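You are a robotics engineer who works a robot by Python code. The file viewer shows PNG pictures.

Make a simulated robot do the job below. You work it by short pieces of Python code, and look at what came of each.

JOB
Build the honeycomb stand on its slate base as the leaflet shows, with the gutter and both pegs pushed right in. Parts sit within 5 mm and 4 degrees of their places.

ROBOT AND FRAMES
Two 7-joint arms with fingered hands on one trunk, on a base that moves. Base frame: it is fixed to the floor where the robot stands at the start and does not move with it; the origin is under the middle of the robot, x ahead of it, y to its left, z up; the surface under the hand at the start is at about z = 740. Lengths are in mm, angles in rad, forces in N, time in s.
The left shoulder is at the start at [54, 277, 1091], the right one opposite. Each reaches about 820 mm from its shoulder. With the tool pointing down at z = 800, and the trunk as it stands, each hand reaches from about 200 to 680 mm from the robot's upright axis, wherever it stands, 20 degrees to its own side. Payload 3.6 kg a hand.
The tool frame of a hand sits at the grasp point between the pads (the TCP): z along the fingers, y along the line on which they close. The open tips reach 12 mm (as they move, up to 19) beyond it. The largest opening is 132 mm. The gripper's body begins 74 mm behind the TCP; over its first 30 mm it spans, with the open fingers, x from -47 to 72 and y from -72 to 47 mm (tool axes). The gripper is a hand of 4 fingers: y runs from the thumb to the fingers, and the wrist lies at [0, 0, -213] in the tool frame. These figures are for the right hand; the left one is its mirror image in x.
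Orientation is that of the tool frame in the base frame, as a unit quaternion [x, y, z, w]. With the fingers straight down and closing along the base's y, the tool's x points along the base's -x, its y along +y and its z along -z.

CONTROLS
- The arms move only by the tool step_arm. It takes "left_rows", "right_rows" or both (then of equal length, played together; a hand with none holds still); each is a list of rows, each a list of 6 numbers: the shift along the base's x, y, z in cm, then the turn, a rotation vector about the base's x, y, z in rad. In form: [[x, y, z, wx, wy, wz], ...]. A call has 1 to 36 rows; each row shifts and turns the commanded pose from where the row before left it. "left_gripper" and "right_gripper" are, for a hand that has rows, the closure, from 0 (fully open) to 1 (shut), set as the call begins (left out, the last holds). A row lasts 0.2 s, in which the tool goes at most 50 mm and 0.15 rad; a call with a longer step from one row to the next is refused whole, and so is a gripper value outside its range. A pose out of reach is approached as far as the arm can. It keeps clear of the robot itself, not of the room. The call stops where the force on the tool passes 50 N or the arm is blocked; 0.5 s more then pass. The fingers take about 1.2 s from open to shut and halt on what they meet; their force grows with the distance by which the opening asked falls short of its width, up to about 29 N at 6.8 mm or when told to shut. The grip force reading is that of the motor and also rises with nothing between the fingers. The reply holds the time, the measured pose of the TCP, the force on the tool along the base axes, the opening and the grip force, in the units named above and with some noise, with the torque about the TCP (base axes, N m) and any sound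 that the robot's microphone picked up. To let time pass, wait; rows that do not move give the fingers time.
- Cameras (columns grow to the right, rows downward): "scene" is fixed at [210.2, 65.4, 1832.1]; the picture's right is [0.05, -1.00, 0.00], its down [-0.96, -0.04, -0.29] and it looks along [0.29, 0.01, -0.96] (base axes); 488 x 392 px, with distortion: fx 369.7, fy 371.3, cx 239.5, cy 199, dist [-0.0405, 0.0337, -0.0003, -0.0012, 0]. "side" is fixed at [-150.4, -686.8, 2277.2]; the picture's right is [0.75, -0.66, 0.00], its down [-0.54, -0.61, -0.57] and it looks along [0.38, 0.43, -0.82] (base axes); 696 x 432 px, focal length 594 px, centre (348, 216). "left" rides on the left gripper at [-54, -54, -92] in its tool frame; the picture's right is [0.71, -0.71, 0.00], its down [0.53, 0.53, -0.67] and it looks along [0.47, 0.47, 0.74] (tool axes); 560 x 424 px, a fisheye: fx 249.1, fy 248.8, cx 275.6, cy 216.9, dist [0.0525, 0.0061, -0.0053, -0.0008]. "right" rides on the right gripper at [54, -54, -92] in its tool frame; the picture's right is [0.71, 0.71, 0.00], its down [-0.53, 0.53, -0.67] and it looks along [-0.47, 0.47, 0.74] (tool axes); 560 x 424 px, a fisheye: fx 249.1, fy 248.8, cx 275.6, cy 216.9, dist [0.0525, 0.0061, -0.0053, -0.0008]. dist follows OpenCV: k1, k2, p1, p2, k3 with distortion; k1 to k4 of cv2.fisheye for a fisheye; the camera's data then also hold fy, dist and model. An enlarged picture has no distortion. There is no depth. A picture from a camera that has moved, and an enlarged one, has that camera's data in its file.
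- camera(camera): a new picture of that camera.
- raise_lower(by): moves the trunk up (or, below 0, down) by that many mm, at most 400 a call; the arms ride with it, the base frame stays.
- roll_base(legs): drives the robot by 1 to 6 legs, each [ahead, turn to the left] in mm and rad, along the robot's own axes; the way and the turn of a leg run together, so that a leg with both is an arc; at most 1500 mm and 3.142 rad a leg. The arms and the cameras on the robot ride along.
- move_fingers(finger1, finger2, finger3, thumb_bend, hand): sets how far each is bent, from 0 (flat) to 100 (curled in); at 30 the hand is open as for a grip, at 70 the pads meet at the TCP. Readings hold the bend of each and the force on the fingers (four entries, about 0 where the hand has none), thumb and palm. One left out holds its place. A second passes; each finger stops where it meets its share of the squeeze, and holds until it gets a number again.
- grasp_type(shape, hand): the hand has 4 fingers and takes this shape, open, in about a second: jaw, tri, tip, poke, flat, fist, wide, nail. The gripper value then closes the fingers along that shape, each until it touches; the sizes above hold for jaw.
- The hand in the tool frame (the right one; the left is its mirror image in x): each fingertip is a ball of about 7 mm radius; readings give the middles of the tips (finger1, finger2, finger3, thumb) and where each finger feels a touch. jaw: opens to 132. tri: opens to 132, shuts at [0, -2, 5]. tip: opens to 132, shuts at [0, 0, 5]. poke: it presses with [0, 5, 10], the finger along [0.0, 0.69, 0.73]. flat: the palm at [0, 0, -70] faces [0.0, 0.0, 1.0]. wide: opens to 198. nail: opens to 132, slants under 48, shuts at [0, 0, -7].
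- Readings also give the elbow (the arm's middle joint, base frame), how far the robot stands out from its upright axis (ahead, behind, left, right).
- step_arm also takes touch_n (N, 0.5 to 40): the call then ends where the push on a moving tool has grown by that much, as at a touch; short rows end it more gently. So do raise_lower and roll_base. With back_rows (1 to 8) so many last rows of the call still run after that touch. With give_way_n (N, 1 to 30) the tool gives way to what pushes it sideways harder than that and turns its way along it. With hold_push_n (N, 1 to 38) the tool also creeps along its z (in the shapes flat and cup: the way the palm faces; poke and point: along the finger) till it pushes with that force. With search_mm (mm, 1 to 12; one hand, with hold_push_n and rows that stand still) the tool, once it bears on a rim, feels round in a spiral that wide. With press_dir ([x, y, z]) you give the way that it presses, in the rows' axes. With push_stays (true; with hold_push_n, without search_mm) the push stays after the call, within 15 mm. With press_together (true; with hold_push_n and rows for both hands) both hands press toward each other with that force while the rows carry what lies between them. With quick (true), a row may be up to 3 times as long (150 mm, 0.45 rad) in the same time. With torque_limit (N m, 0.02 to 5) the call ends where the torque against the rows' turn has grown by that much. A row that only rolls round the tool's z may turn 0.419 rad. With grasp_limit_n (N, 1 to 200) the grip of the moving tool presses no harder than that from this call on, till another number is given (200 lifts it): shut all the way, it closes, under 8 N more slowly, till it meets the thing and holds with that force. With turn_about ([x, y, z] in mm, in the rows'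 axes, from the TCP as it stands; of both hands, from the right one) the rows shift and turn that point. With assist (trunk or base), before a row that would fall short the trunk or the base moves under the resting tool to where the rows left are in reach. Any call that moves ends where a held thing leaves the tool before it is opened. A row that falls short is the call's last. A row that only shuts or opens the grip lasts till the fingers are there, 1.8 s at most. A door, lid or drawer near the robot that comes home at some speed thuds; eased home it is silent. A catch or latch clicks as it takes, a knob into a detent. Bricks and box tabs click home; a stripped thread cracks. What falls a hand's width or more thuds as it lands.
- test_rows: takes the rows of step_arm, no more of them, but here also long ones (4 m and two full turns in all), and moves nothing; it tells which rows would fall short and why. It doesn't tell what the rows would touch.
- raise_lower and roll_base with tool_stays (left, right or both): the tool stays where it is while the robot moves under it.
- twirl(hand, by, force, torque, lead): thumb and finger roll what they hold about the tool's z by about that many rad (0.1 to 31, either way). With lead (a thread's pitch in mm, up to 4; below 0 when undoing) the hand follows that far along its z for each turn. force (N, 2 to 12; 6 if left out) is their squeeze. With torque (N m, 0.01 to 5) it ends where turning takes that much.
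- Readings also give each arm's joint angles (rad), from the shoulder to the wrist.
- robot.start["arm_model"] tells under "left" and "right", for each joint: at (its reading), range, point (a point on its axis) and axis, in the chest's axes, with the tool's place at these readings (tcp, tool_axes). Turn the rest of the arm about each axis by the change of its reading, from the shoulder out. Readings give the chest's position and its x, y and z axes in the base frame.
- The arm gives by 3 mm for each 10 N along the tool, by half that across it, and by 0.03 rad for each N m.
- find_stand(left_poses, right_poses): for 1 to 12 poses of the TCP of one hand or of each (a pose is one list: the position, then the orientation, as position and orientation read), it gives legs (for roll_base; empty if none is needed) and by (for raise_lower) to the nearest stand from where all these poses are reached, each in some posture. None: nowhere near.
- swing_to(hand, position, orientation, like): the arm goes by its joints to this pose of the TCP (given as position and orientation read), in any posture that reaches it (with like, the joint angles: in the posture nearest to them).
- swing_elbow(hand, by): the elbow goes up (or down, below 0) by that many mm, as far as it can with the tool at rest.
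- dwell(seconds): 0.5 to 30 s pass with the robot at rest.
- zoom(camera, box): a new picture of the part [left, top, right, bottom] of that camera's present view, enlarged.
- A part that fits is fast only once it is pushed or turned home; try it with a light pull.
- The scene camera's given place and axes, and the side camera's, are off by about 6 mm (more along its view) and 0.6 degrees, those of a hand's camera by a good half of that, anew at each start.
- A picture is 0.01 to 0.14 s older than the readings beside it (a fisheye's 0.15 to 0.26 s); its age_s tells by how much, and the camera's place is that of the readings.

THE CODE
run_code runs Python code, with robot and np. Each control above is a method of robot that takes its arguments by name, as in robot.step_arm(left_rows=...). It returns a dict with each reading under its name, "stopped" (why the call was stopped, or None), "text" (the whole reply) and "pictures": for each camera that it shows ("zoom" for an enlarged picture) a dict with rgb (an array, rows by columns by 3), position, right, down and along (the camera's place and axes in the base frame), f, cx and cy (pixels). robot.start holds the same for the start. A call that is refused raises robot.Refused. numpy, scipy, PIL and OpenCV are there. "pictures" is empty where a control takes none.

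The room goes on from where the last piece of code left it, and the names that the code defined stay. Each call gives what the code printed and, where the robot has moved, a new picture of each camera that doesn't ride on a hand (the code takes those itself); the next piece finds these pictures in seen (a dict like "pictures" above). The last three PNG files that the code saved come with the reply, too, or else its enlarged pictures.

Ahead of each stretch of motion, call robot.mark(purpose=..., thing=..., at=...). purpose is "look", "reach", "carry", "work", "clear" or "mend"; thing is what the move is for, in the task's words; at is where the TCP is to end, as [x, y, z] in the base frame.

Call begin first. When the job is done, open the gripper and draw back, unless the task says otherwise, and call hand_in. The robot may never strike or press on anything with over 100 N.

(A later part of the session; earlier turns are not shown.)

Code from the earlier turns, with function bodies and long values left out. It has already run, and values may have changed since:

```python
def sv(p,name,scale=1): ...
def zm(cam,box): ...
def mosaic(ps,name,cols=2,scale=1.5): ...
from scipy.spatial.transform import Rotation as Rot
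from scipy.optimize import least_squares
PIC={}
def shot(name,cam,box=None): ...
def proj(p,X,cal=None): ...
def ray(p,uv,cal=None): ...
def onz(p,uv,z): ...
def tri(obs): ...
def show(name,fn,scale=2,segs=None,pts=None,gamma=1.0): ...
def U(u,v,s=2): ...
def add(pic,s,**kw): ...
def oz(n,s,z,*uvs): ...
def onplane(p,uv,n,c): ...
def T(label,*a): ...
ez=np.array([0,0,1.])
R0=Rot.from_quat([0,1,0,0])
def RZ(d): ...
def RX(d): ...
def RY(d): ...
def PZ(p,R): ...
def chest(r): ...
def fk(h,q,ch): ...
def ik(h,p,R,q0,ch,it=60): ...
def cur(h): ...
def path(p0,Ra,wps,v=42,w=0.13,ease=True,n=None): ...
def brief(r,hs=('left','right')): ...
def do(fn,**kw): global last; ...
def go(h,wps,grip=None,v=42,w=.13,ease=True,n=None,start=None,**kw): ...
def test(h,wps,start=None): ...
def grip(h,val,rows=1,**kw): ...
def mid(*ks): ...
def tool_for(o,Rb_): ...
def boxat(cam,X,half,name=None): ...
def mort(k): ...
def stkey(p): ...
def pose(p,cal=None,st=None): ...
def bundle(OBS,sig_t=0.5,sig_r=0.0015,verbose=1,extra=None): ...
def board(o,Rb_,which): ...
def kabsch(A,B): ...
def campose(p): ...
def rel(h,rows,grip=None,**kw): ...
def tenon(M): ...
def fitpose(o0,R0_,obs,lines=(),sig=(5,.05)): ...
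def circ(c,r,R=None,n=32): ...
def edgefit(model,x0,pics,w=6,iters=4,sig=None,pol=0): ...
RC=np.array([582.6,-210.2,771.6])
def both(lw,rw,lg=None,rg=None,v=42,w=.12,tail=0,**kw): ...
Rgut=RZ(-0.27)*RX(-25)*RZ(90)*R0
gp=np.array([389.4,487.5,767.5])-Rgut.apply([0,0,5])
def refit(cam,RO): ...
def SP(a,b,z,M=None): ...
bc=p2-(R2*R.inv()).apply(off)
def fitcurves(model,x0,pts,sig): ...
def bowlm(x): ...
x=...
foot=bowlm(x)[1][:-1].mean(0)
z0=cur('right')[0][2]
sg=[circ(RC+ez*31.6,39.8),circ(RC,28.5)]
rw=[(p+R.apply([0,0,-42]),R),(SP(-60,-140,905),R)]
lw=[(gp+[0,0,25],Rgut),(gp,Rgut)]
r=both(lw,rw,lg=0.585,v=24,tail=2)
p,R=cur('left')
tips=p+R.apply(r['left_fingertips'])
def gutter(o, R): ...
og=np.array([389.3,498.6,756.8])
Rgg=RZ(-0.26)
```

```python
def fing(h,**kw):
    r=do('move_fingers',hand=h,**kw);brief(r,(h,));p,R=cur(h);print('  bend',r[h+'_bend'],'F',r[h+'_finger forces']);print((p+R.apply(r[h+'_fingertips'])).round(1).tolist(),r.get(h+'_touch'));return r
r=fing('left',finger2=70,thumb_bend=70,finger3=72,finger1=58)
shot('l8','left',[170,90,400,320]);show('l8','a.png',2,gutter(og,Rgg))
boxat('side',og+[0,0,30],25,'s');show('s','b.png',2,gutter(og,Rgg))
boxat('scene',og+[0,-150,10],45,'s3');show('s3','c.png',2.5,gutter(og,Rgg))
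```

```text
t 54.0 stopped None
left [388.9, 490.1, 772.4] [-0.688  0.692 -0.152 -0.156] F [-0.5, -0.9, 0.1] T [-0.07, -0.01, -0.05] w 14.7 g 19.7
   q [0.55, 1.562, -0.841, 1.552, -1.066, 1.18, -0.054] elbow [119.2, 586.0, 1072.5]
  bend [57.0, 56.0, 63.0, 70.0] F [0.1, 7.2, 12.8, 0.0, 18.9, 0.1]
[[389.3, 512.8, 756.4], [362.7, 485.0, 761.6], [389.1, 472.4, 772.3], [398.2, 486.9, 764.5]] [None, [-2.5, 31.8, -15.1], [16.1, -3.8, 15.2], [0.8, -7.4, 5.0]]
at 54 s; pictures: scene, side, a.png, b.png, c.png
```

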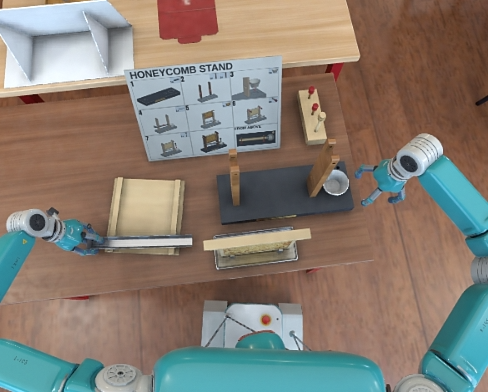

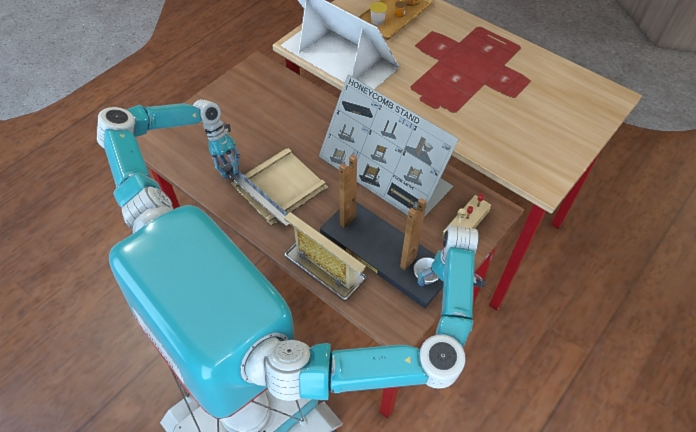

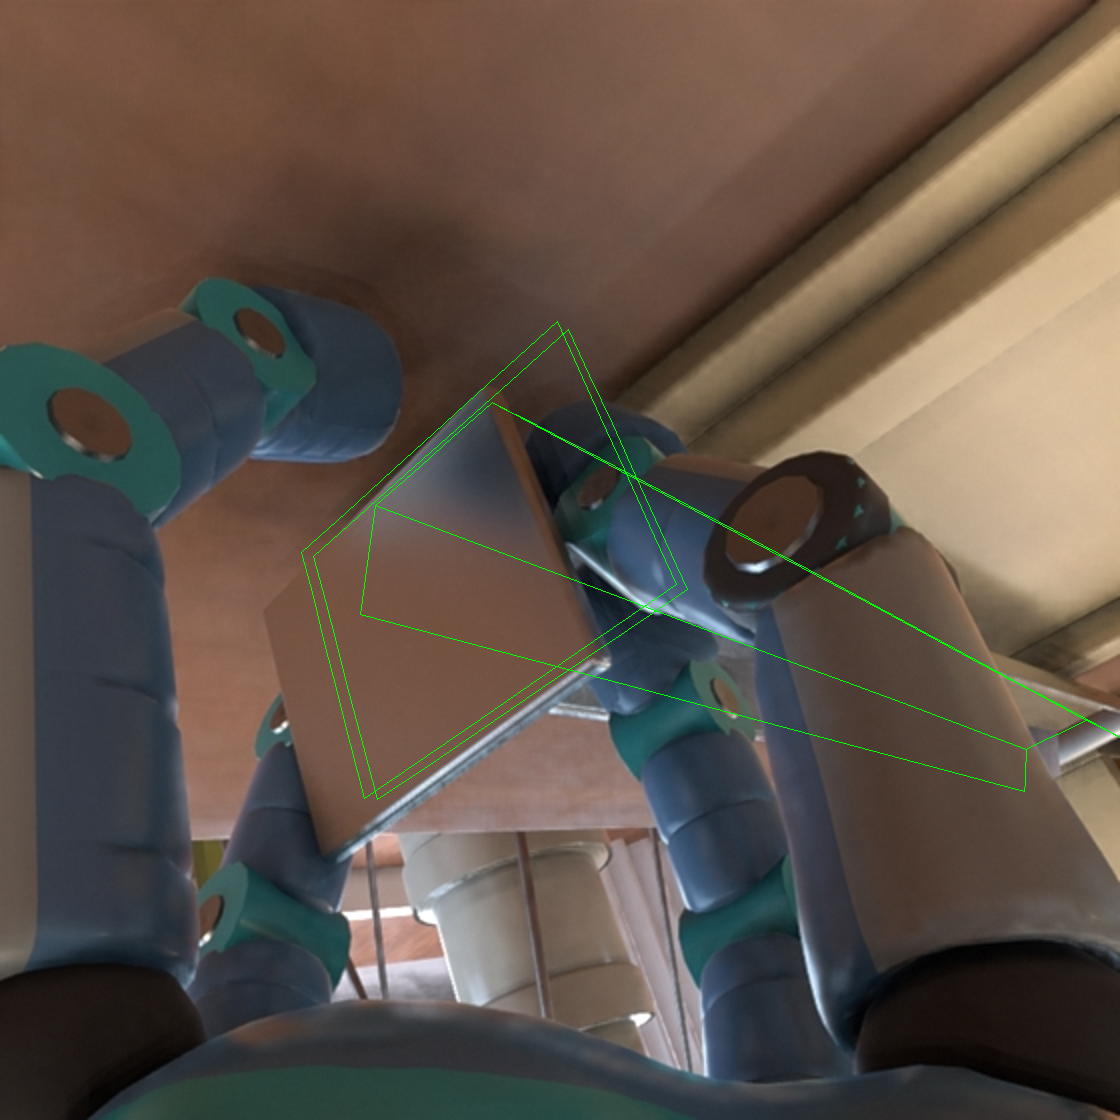

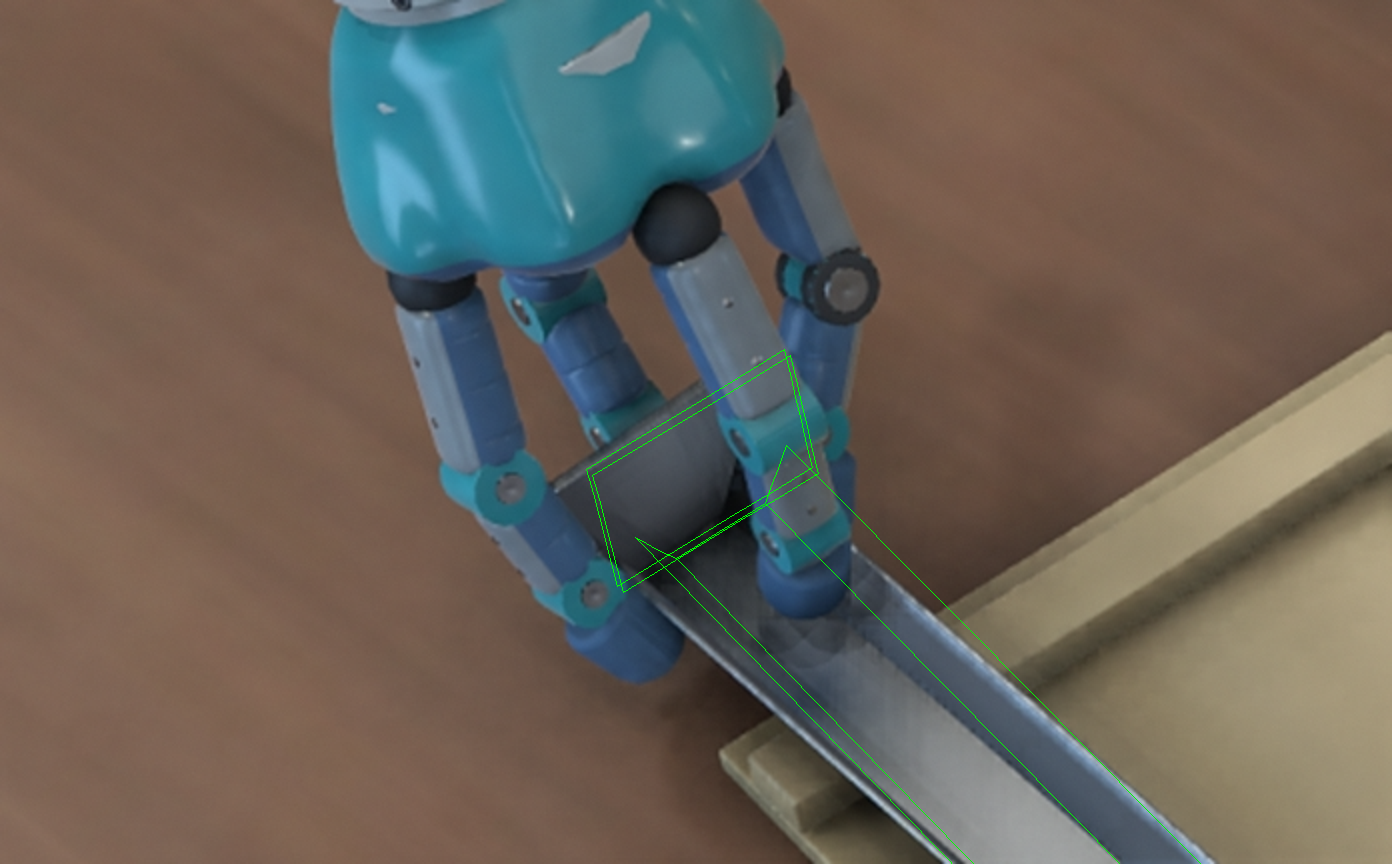

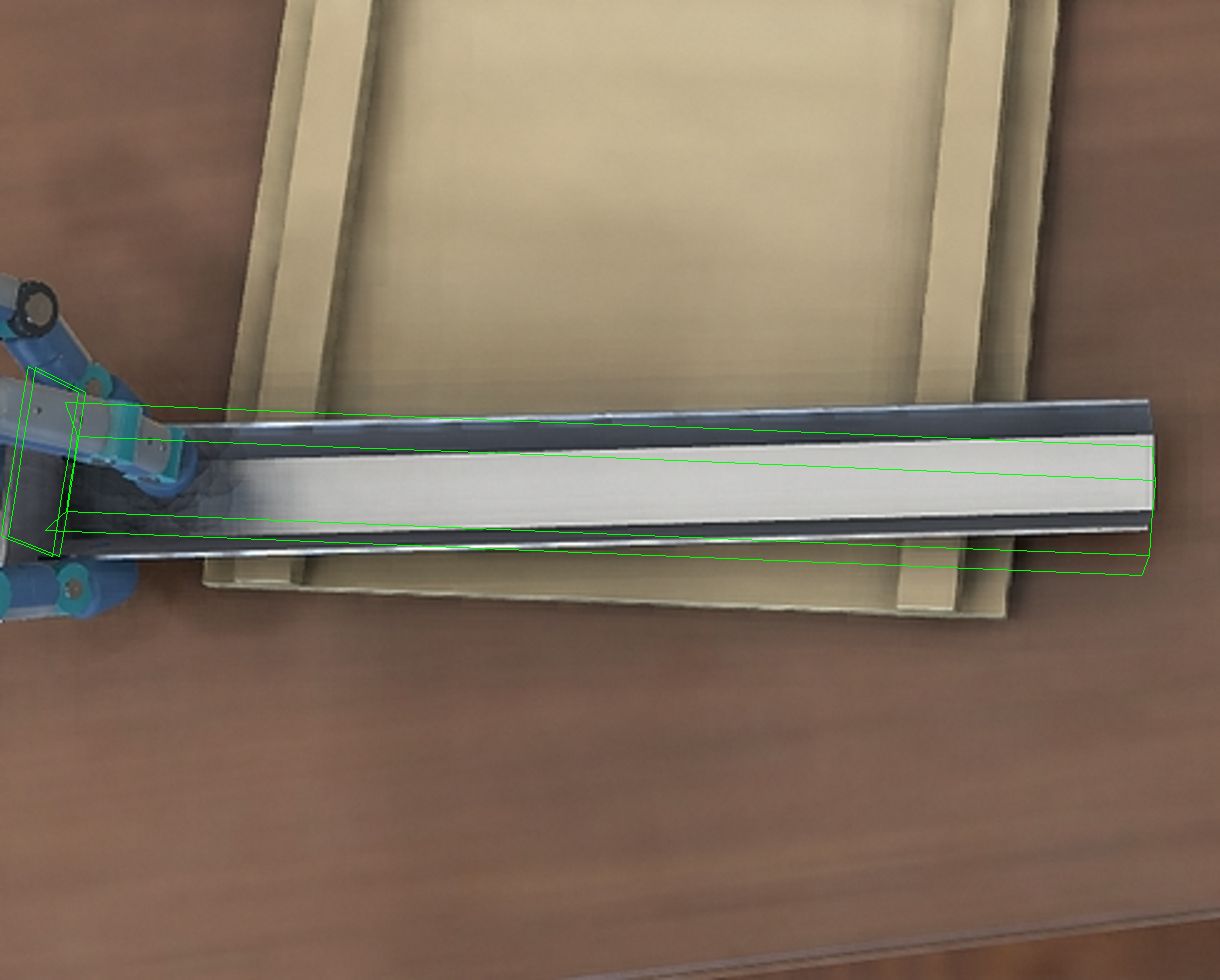

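```python
robot.mark(purpose='mend',thing='gutter',at=[380,490,772])
r=grip('left',0.585,rows=1)
shot('l8','left',[170,90,400,320]);boxat('side',og+[0,-120,10],45,'s');boxat('scene',og+[0,-150,10],45,'s3')
og1=np.array([380.5,499,756.8]);Rg1=RZ(4)
show('l8','a.png',2,gutter(og1,Rg1));show('s','b.png',2,gutter(og1,Rg1));show('s3','c.png',2.5,gutter(og1,Rg1))
```

```text
t 54.7 stopped None
left [388.7, 489.9, 772.3] [-0.689  0.691 -0.152 -0.155] F [-0.4, -0.6, -0.2] T [-0.02, -0.01, 0.0] w 11.8 g 0.0
   q [0.548, 1.562, -0.841, 1.553, -1.066, 1.178, -0.051] elbow [119.2, 585.7, 1072.4]
  tips [[-30.3, 0.6, 5.2], [0.9, 29.8, 11.9], [19.3, 0.4, 7.9], [-0.3, -12.8, 8.3]] [55.0, 54.0, 62.0, 69.0] [0.0, 0.3, 0.0, 0.0, 0.4, 0.0]
at 55 s; pictures: scene, side, a.png, b.png, c.png
```

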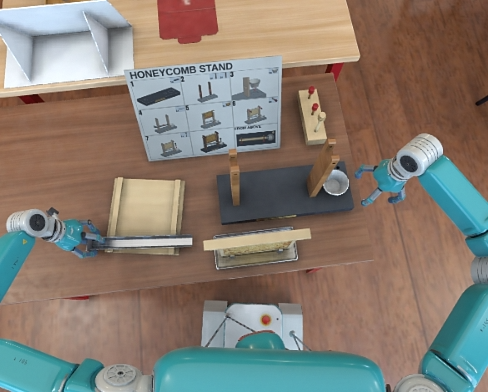

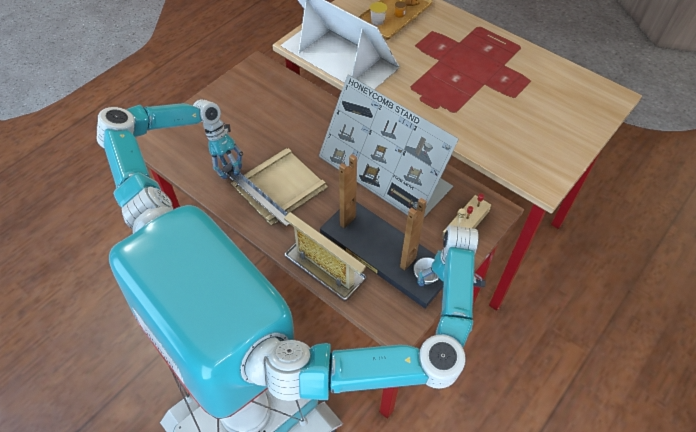

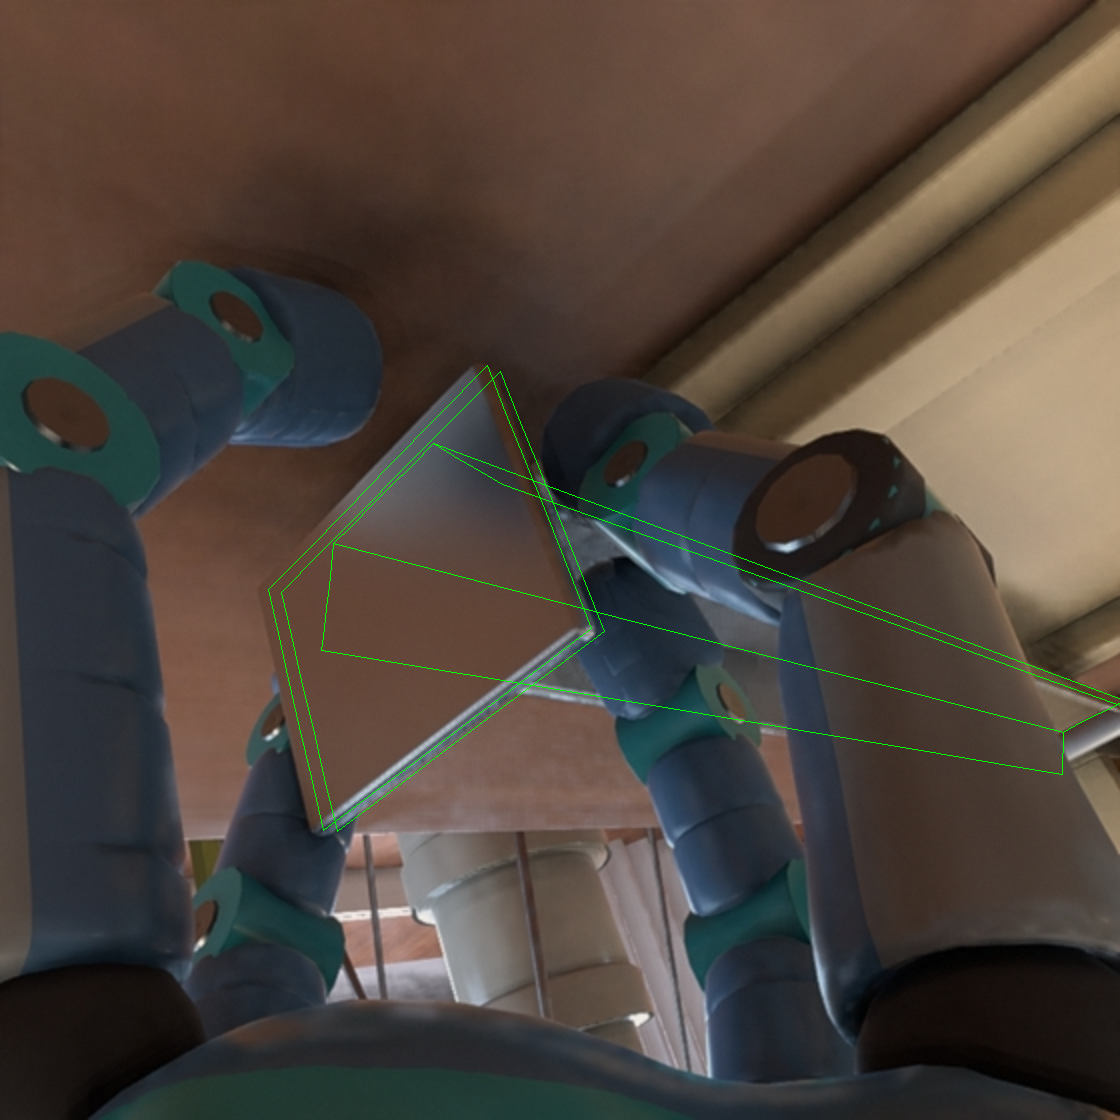

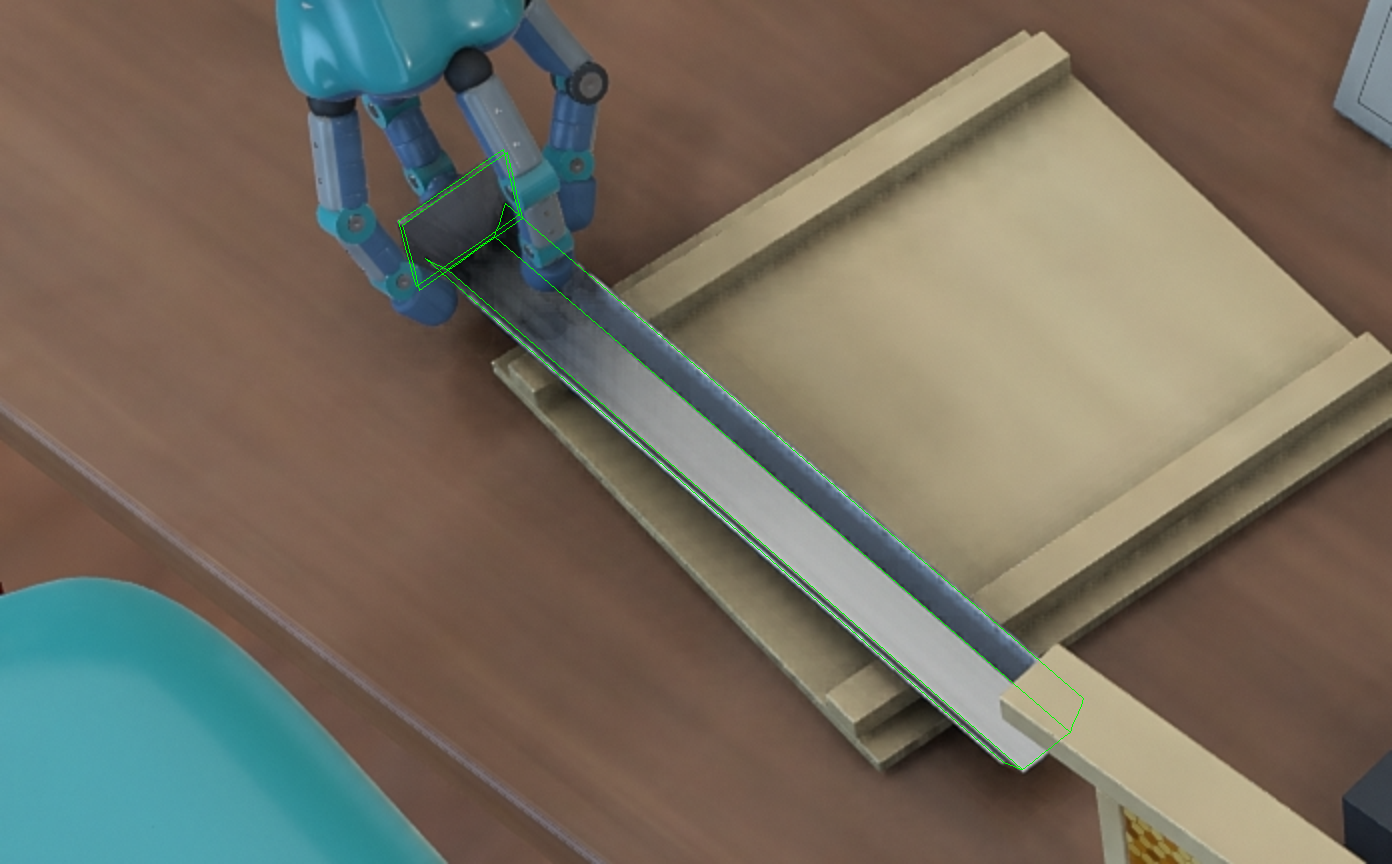

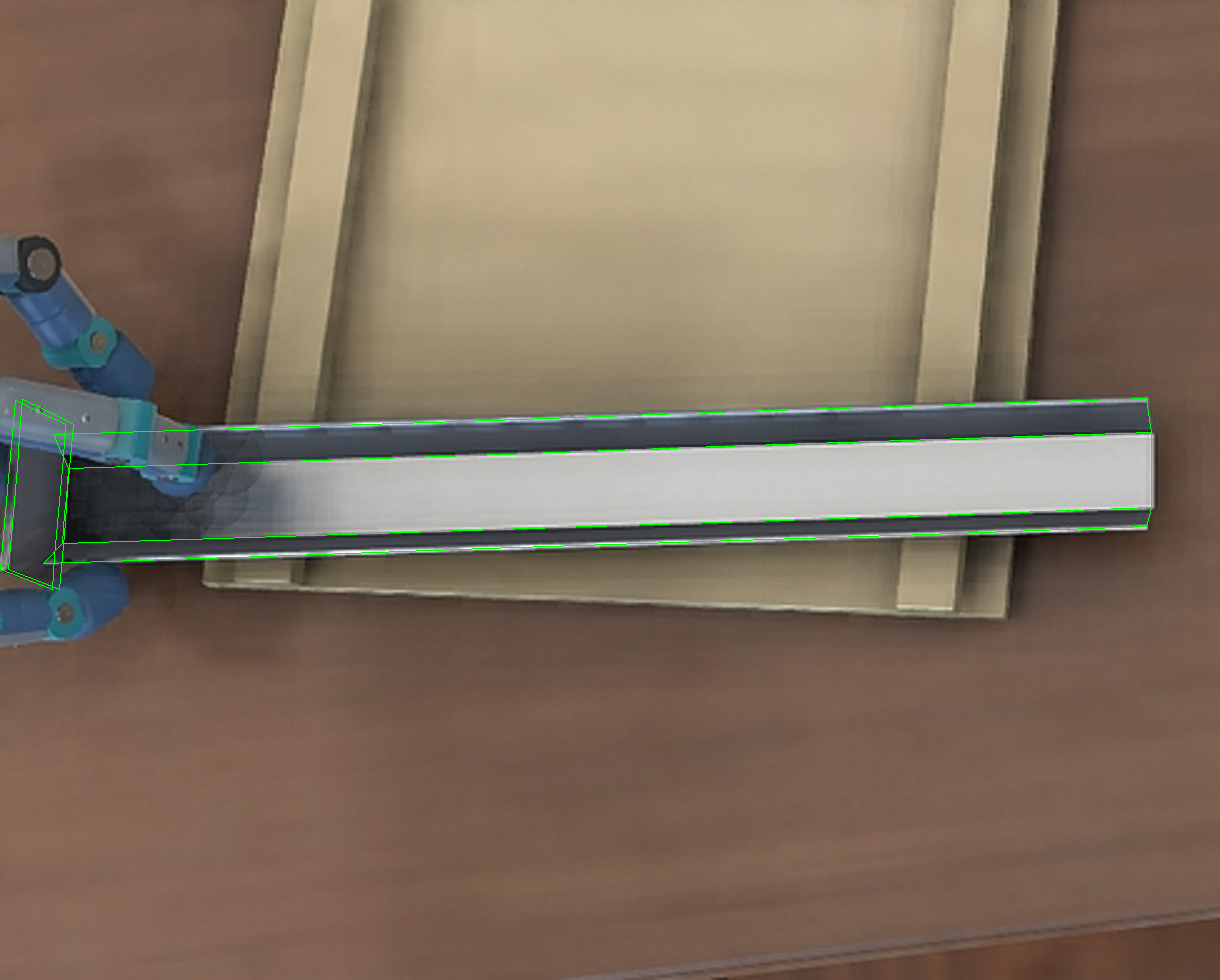

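```python
og=np.array([380.3,499.4,756.8]);Rgg=RZ(4.05)
Rgut=Rgg*RX(-25)*RZ(90)*R0; gp=og+Rgg.apply([0,-11,11.2])-Rgut.apply([0,0,5])
robot.mark(purpose='mend',thing='gutter',at=gp.round(1).tolist())
rows=path(*cur('left'),[(gp,Rgut)],v=4,w=.03)[0];print(len(rows))
r=do('step_arm',left_rows=rows+[[0]*6]*2);brief(r,('left',))
p,R=cur('left');print(p-gp,(R*Rgut.inv()).as_rotvec(degrees=True));tips=p+R.apply(r['left_fingertips']);print(Rgg.inv().apply(tips-og),r['left_bend'],r['left_fingertips'])
shot('l8','left',[170,90,400,320]);boxat('scene',og+[0,-150,10],45,'s3')
show('l8','a.png',2,gutter(og,Rgg),tips);show('s3','c.png',2.5,gutter(og,Rgg),tips)
```

```text
4
t 56.3 stopped None
left [381.7, 489.0, 770.9] [ 0.713 -0.667  0.157  0.146] F [-0.2, 0.1, 0.1] T [0.01, 0.01, 0.02] w 53.8 g 0.0
   q [0.503, 1.611, -0.836, 1.611, -1.042, 1.101, 0.003] elbow [110.0, 587.5, 1080.7]
[ 0.772 -1.535 -1.632] [ 0.235 -0.055 -0.216]
[[  1.293  17.785  -5.327]
 [-33.14  -12.447   9.741]
 [  0.02  -44.751  24.3  ]
 [ 35.259 -12.992   8.967]] [53.0, 53.0, 53.0, 54.0] [[-33.8, -0.5, 5.8], [0.1, 33.8, 4.8], [35.4, 0.5, 5.1], [0.0, -34.6, 5.7]]
at 56 s; pictures: scene, side, a.png, c.png
```

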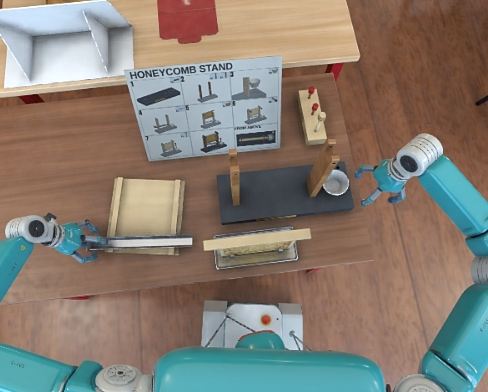

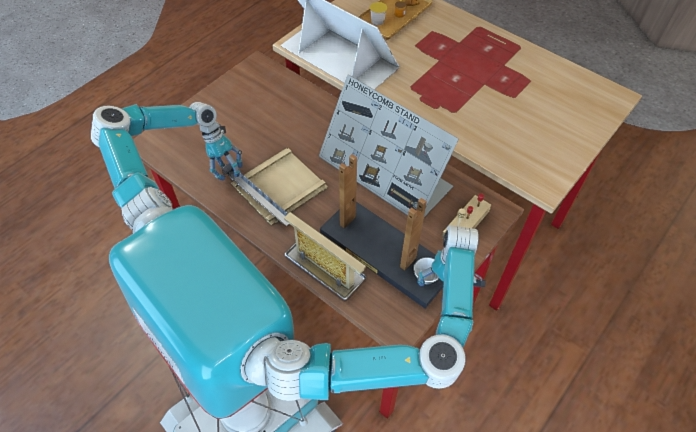

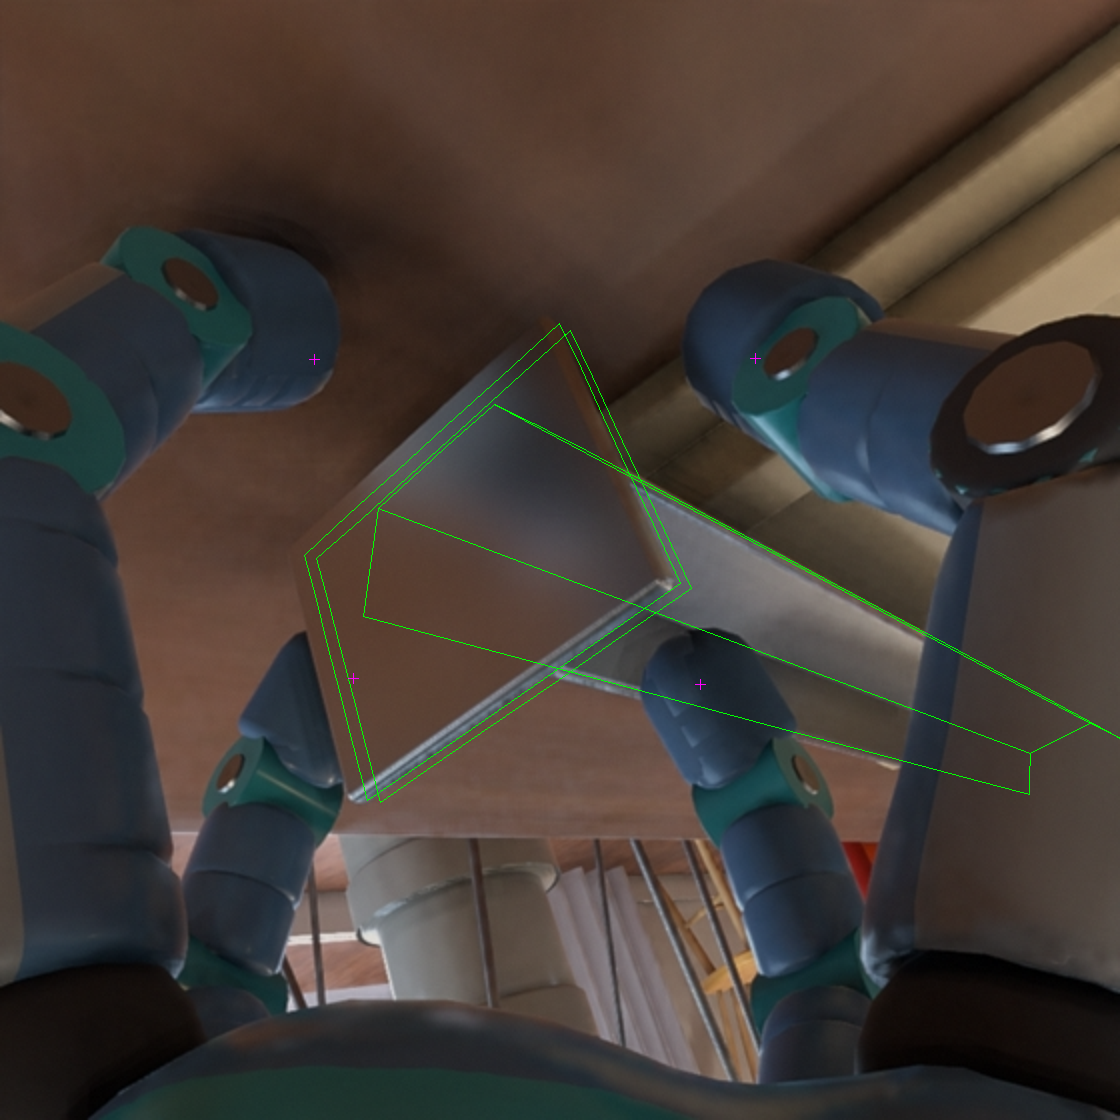

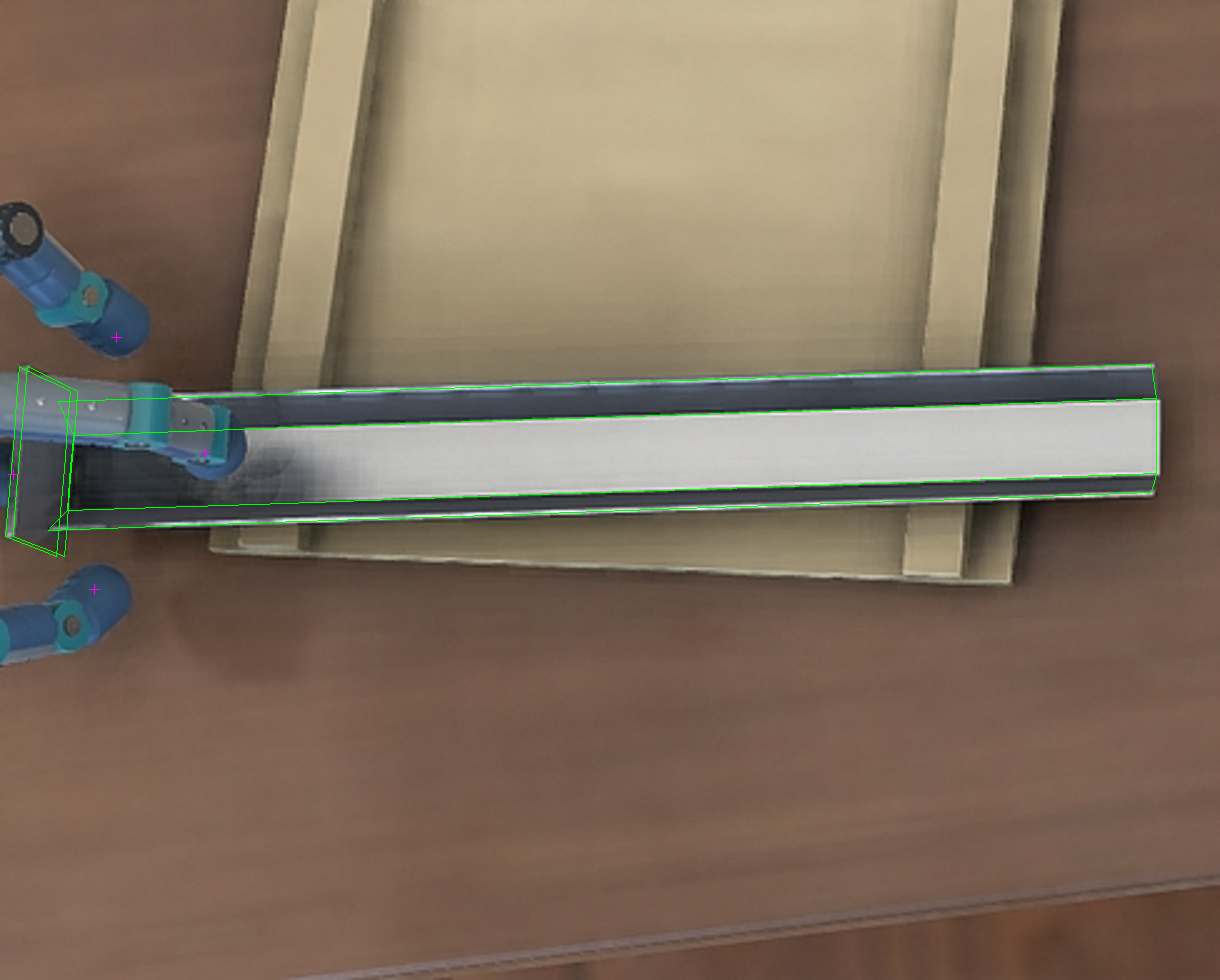

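```python
r=rel('left',[Rgg.apply([-.7,2.0,2.0])])
p,R=cur('left');print(Rgg.inv().apply(p+R.apply([0,0,5])-og))
robot.mark(purpose='reach',thing='gutter',at=gp.round(1).tolist())
r=grip('left',1.0);print(r.get('left_touch'))
p,R=cur('left');tips=p+R.apply(r['left_fingertips']);print(Rgg.inv().apply(tips-og))
shot('l8','left',[170,90,400,320]);boxat('side',og+[0,-120,10],45,'s');boxat('scene',og+[0,-150,10],45,'s3')
show('l8','a.png',2,gutter(og,Rgg),tips);show('s','b.png',2,gutter(og,Rgg));show('s3','c.png',2.5,gutter(og,Rgg))
```

```text
t 56.9 stopped None
left [381.2, 492.4, 773.6] [ 0.713 -0.667  0.157  0.146] F [-0.1, 0.5, 0.3] T [-0.01, -0.03, 0.0] w 53.7 g 0.0
   q [0.501, 1.614, -0.834, 1.607, -1.037, 1.107, -0.005] elbow [110.5, 586.4, 1086.1]
[ 0.401 -9.141 12.26 ]
t 58.4 stopped None
left [381.2, 492.4, 773.4] [ 0.713 -0.667  0.157  0.146] F [0.0, -0.2, -0.2] T [0.02, 0.01, -0.01] w 26.6 g 0.0
   q [0.501, 1.614, -0.834, 1.607, -1.037, 1.107, -0.003] elbow [110.5, 586.4, 1086.1]
  tips [[-18.3, 0.4, 5.5], [0.1, 23.9, 5.8], [16.4, -0.5, 4.7], [0.4, -22.2, 6.4]] [62.0, 59.0, 64.0, 61.0] [0.1, 0.4, 0.0, 0.1, 0.6, 0.1]
[None, [1.3, 18.9, 4.2], None, [0.1, -17.9, 1.4]]
[[  0.073   7.267   3.938]
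 [-23.499  -9.477  11.346]
 [  0.837 -23.908  19.204]
 [ 22.599 -10.174  10.984]]
at 58 s; pictures: scene, side, a.png, b.png, c.png
```

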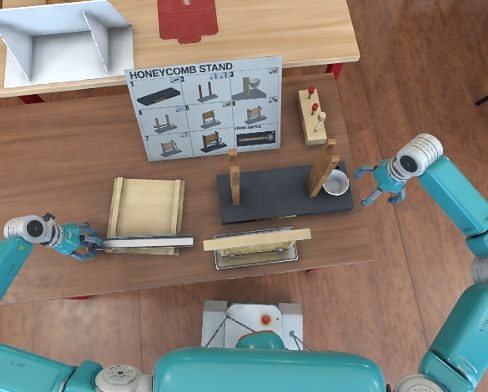

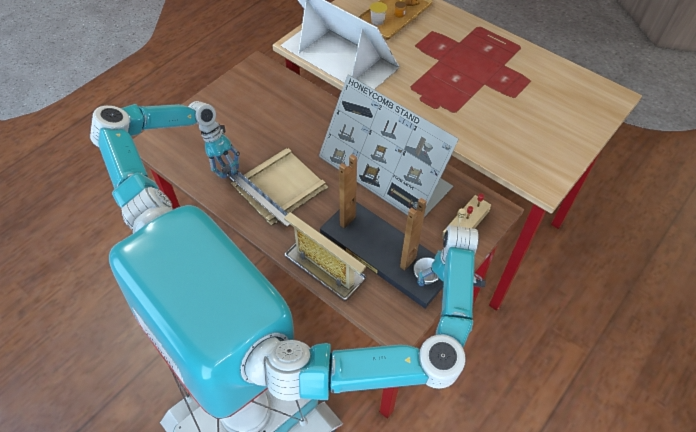

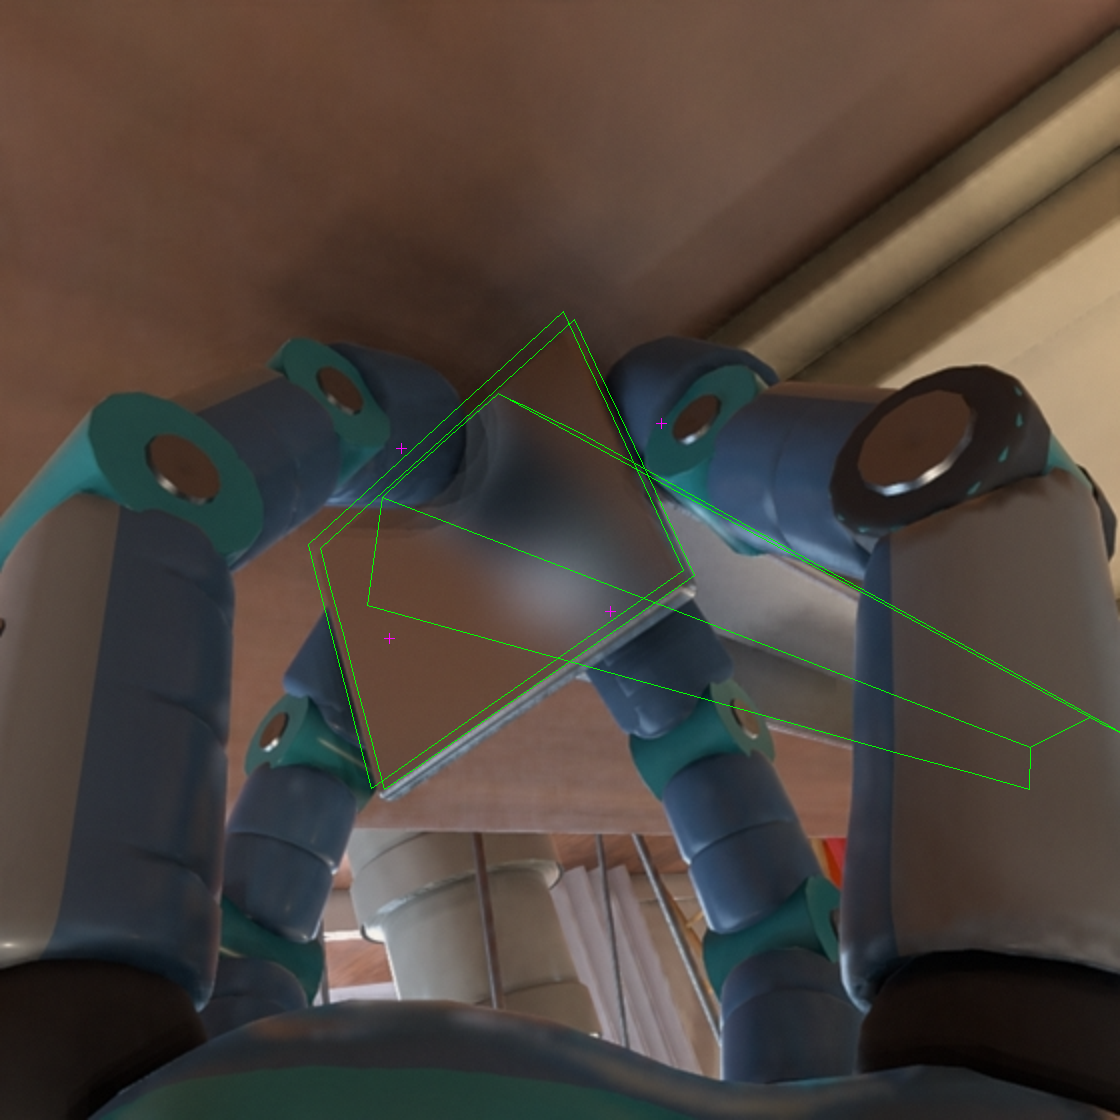

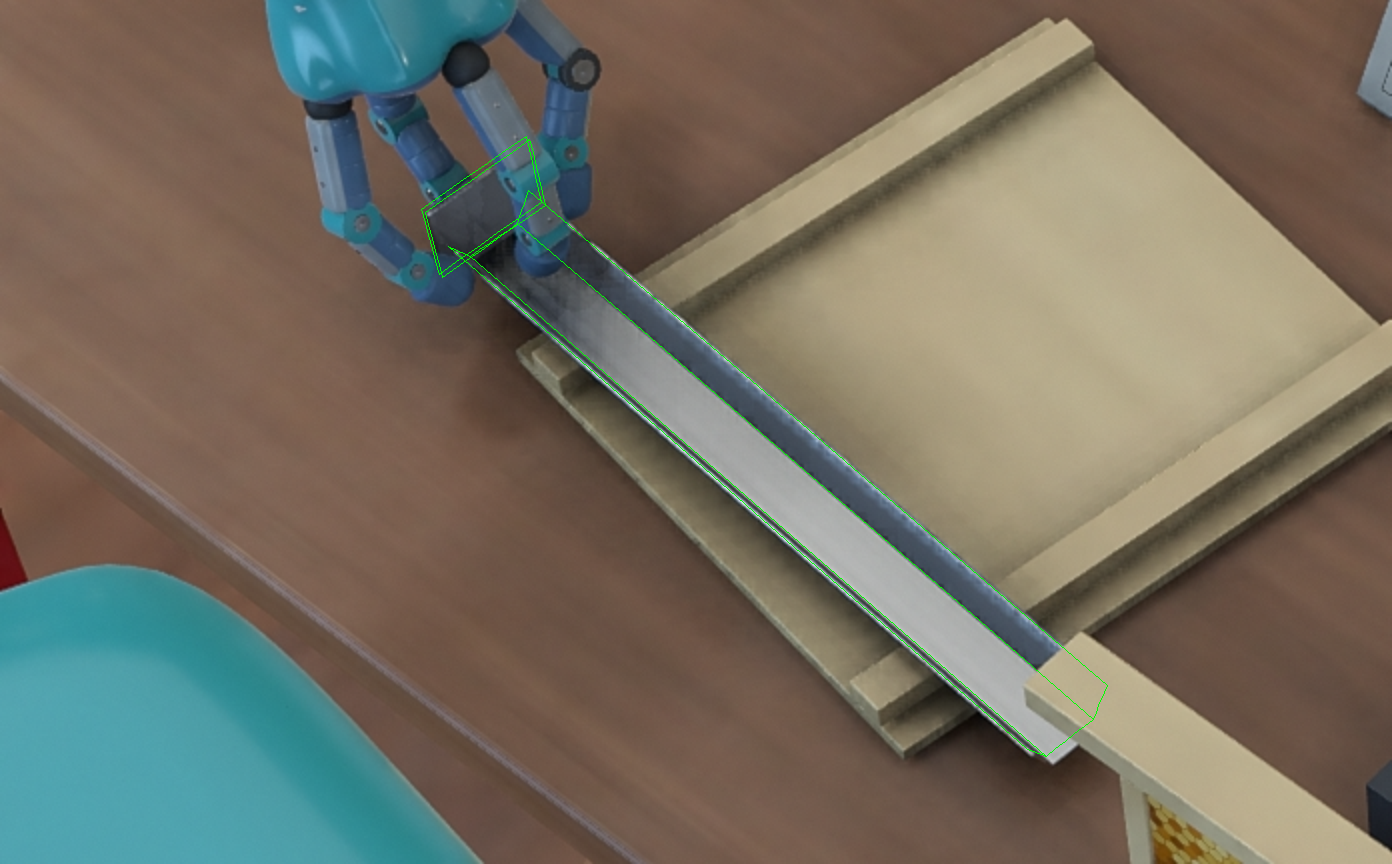

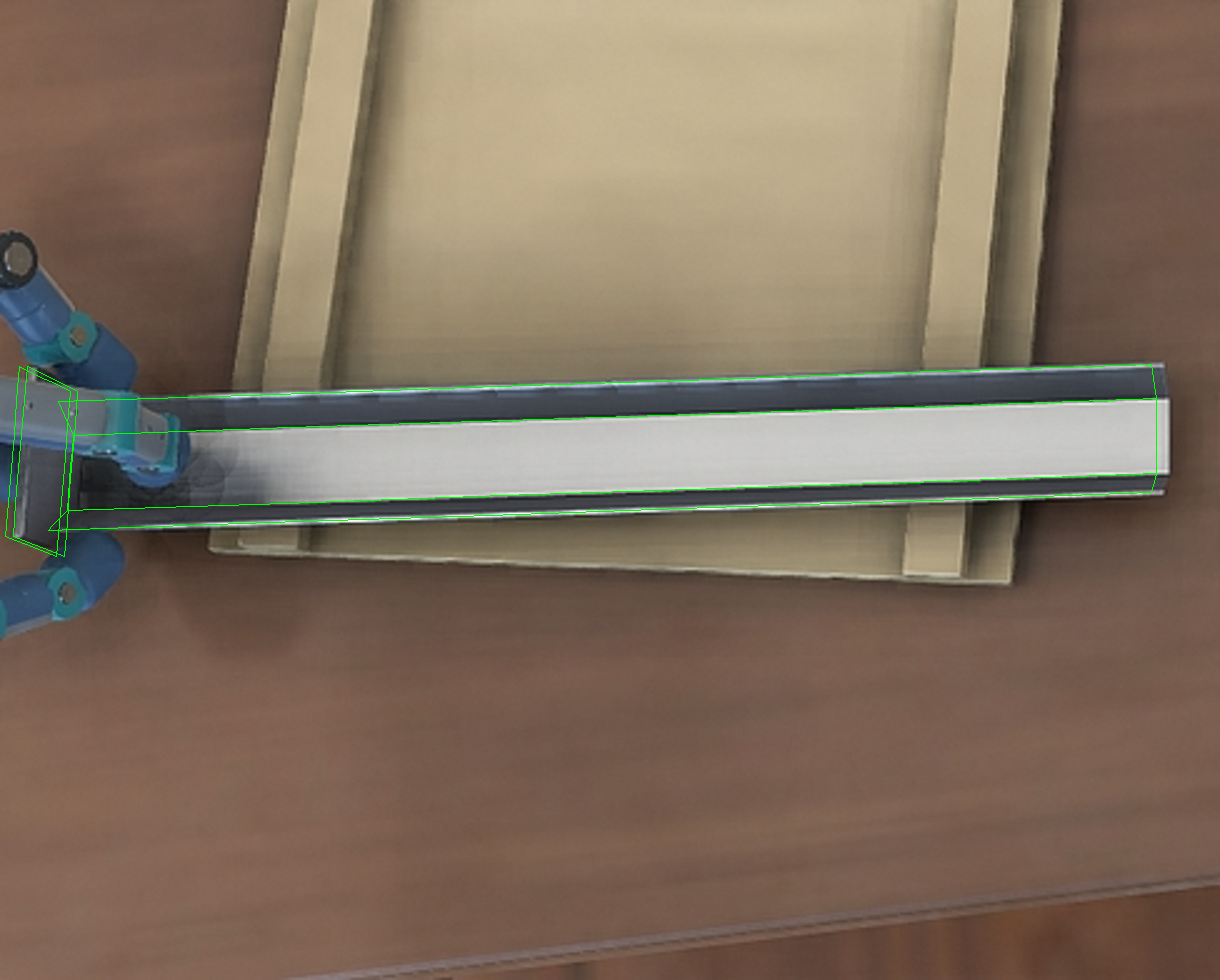

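```python
r=grip('left',1.0,rows=4);print(r.get('left_touch'))
p,R=cur('left');tips=p+R.apply(r['left_fingertips']);print(Rgg.inv().apply(tips-og))
shot('l8','left',[170,90,400,320]);boxat('side',og+[0,-120,10],45,'s');boxat('scene',og+[0,-150,10],45,'s3')
og2=og+Rgg.apply([0,-3,0])
show('l8','a.png',2,gutter(og2,Rgg),tips);show('s','b.png',2,gutter(og2,Rgg));show('s3','c.png',2.5,gutter(og2,Rgg))
```

```text
t 59.9 stopped None
left [381.3, 492.5, 773.2] [ 0.713 -0.667  0.156  0.145] F [0.4, -0.2, -0.7] T [0.16, 0.0, 0.01] w 24.1 g 28.9
   q [0.503, 1.616, -0.836, 1.609, -1.042, 1.105, 0.0] elbow [110.5, 586.4, 1086.1]
  tips [[-14.3, -0.3, 2.6], [0.1, 20.0, 4.2], [-2.9, 0.1, 0.1], [-0.4, -17.8, 4.4]] [68.0, 63.0, 75.0, 62.0] [23.9, 22.3, 20.3, 0.0, 23.9, 0.0]
[[-10.9, -0.1, 2.8], [0.1, 17.4, 2.2], [-4.8, 0.7, 0.0], [0.1, -15.3, -0.7]]
[[  0.866   4.963   8.081]
 [-19.492  -8.718  12.596]
 [  0.422  -4.358  15.101]
 [ 18.31   -8.489  12.257]]
at 60 s; pictures: scene, side, a.png, b.png, c.png
```

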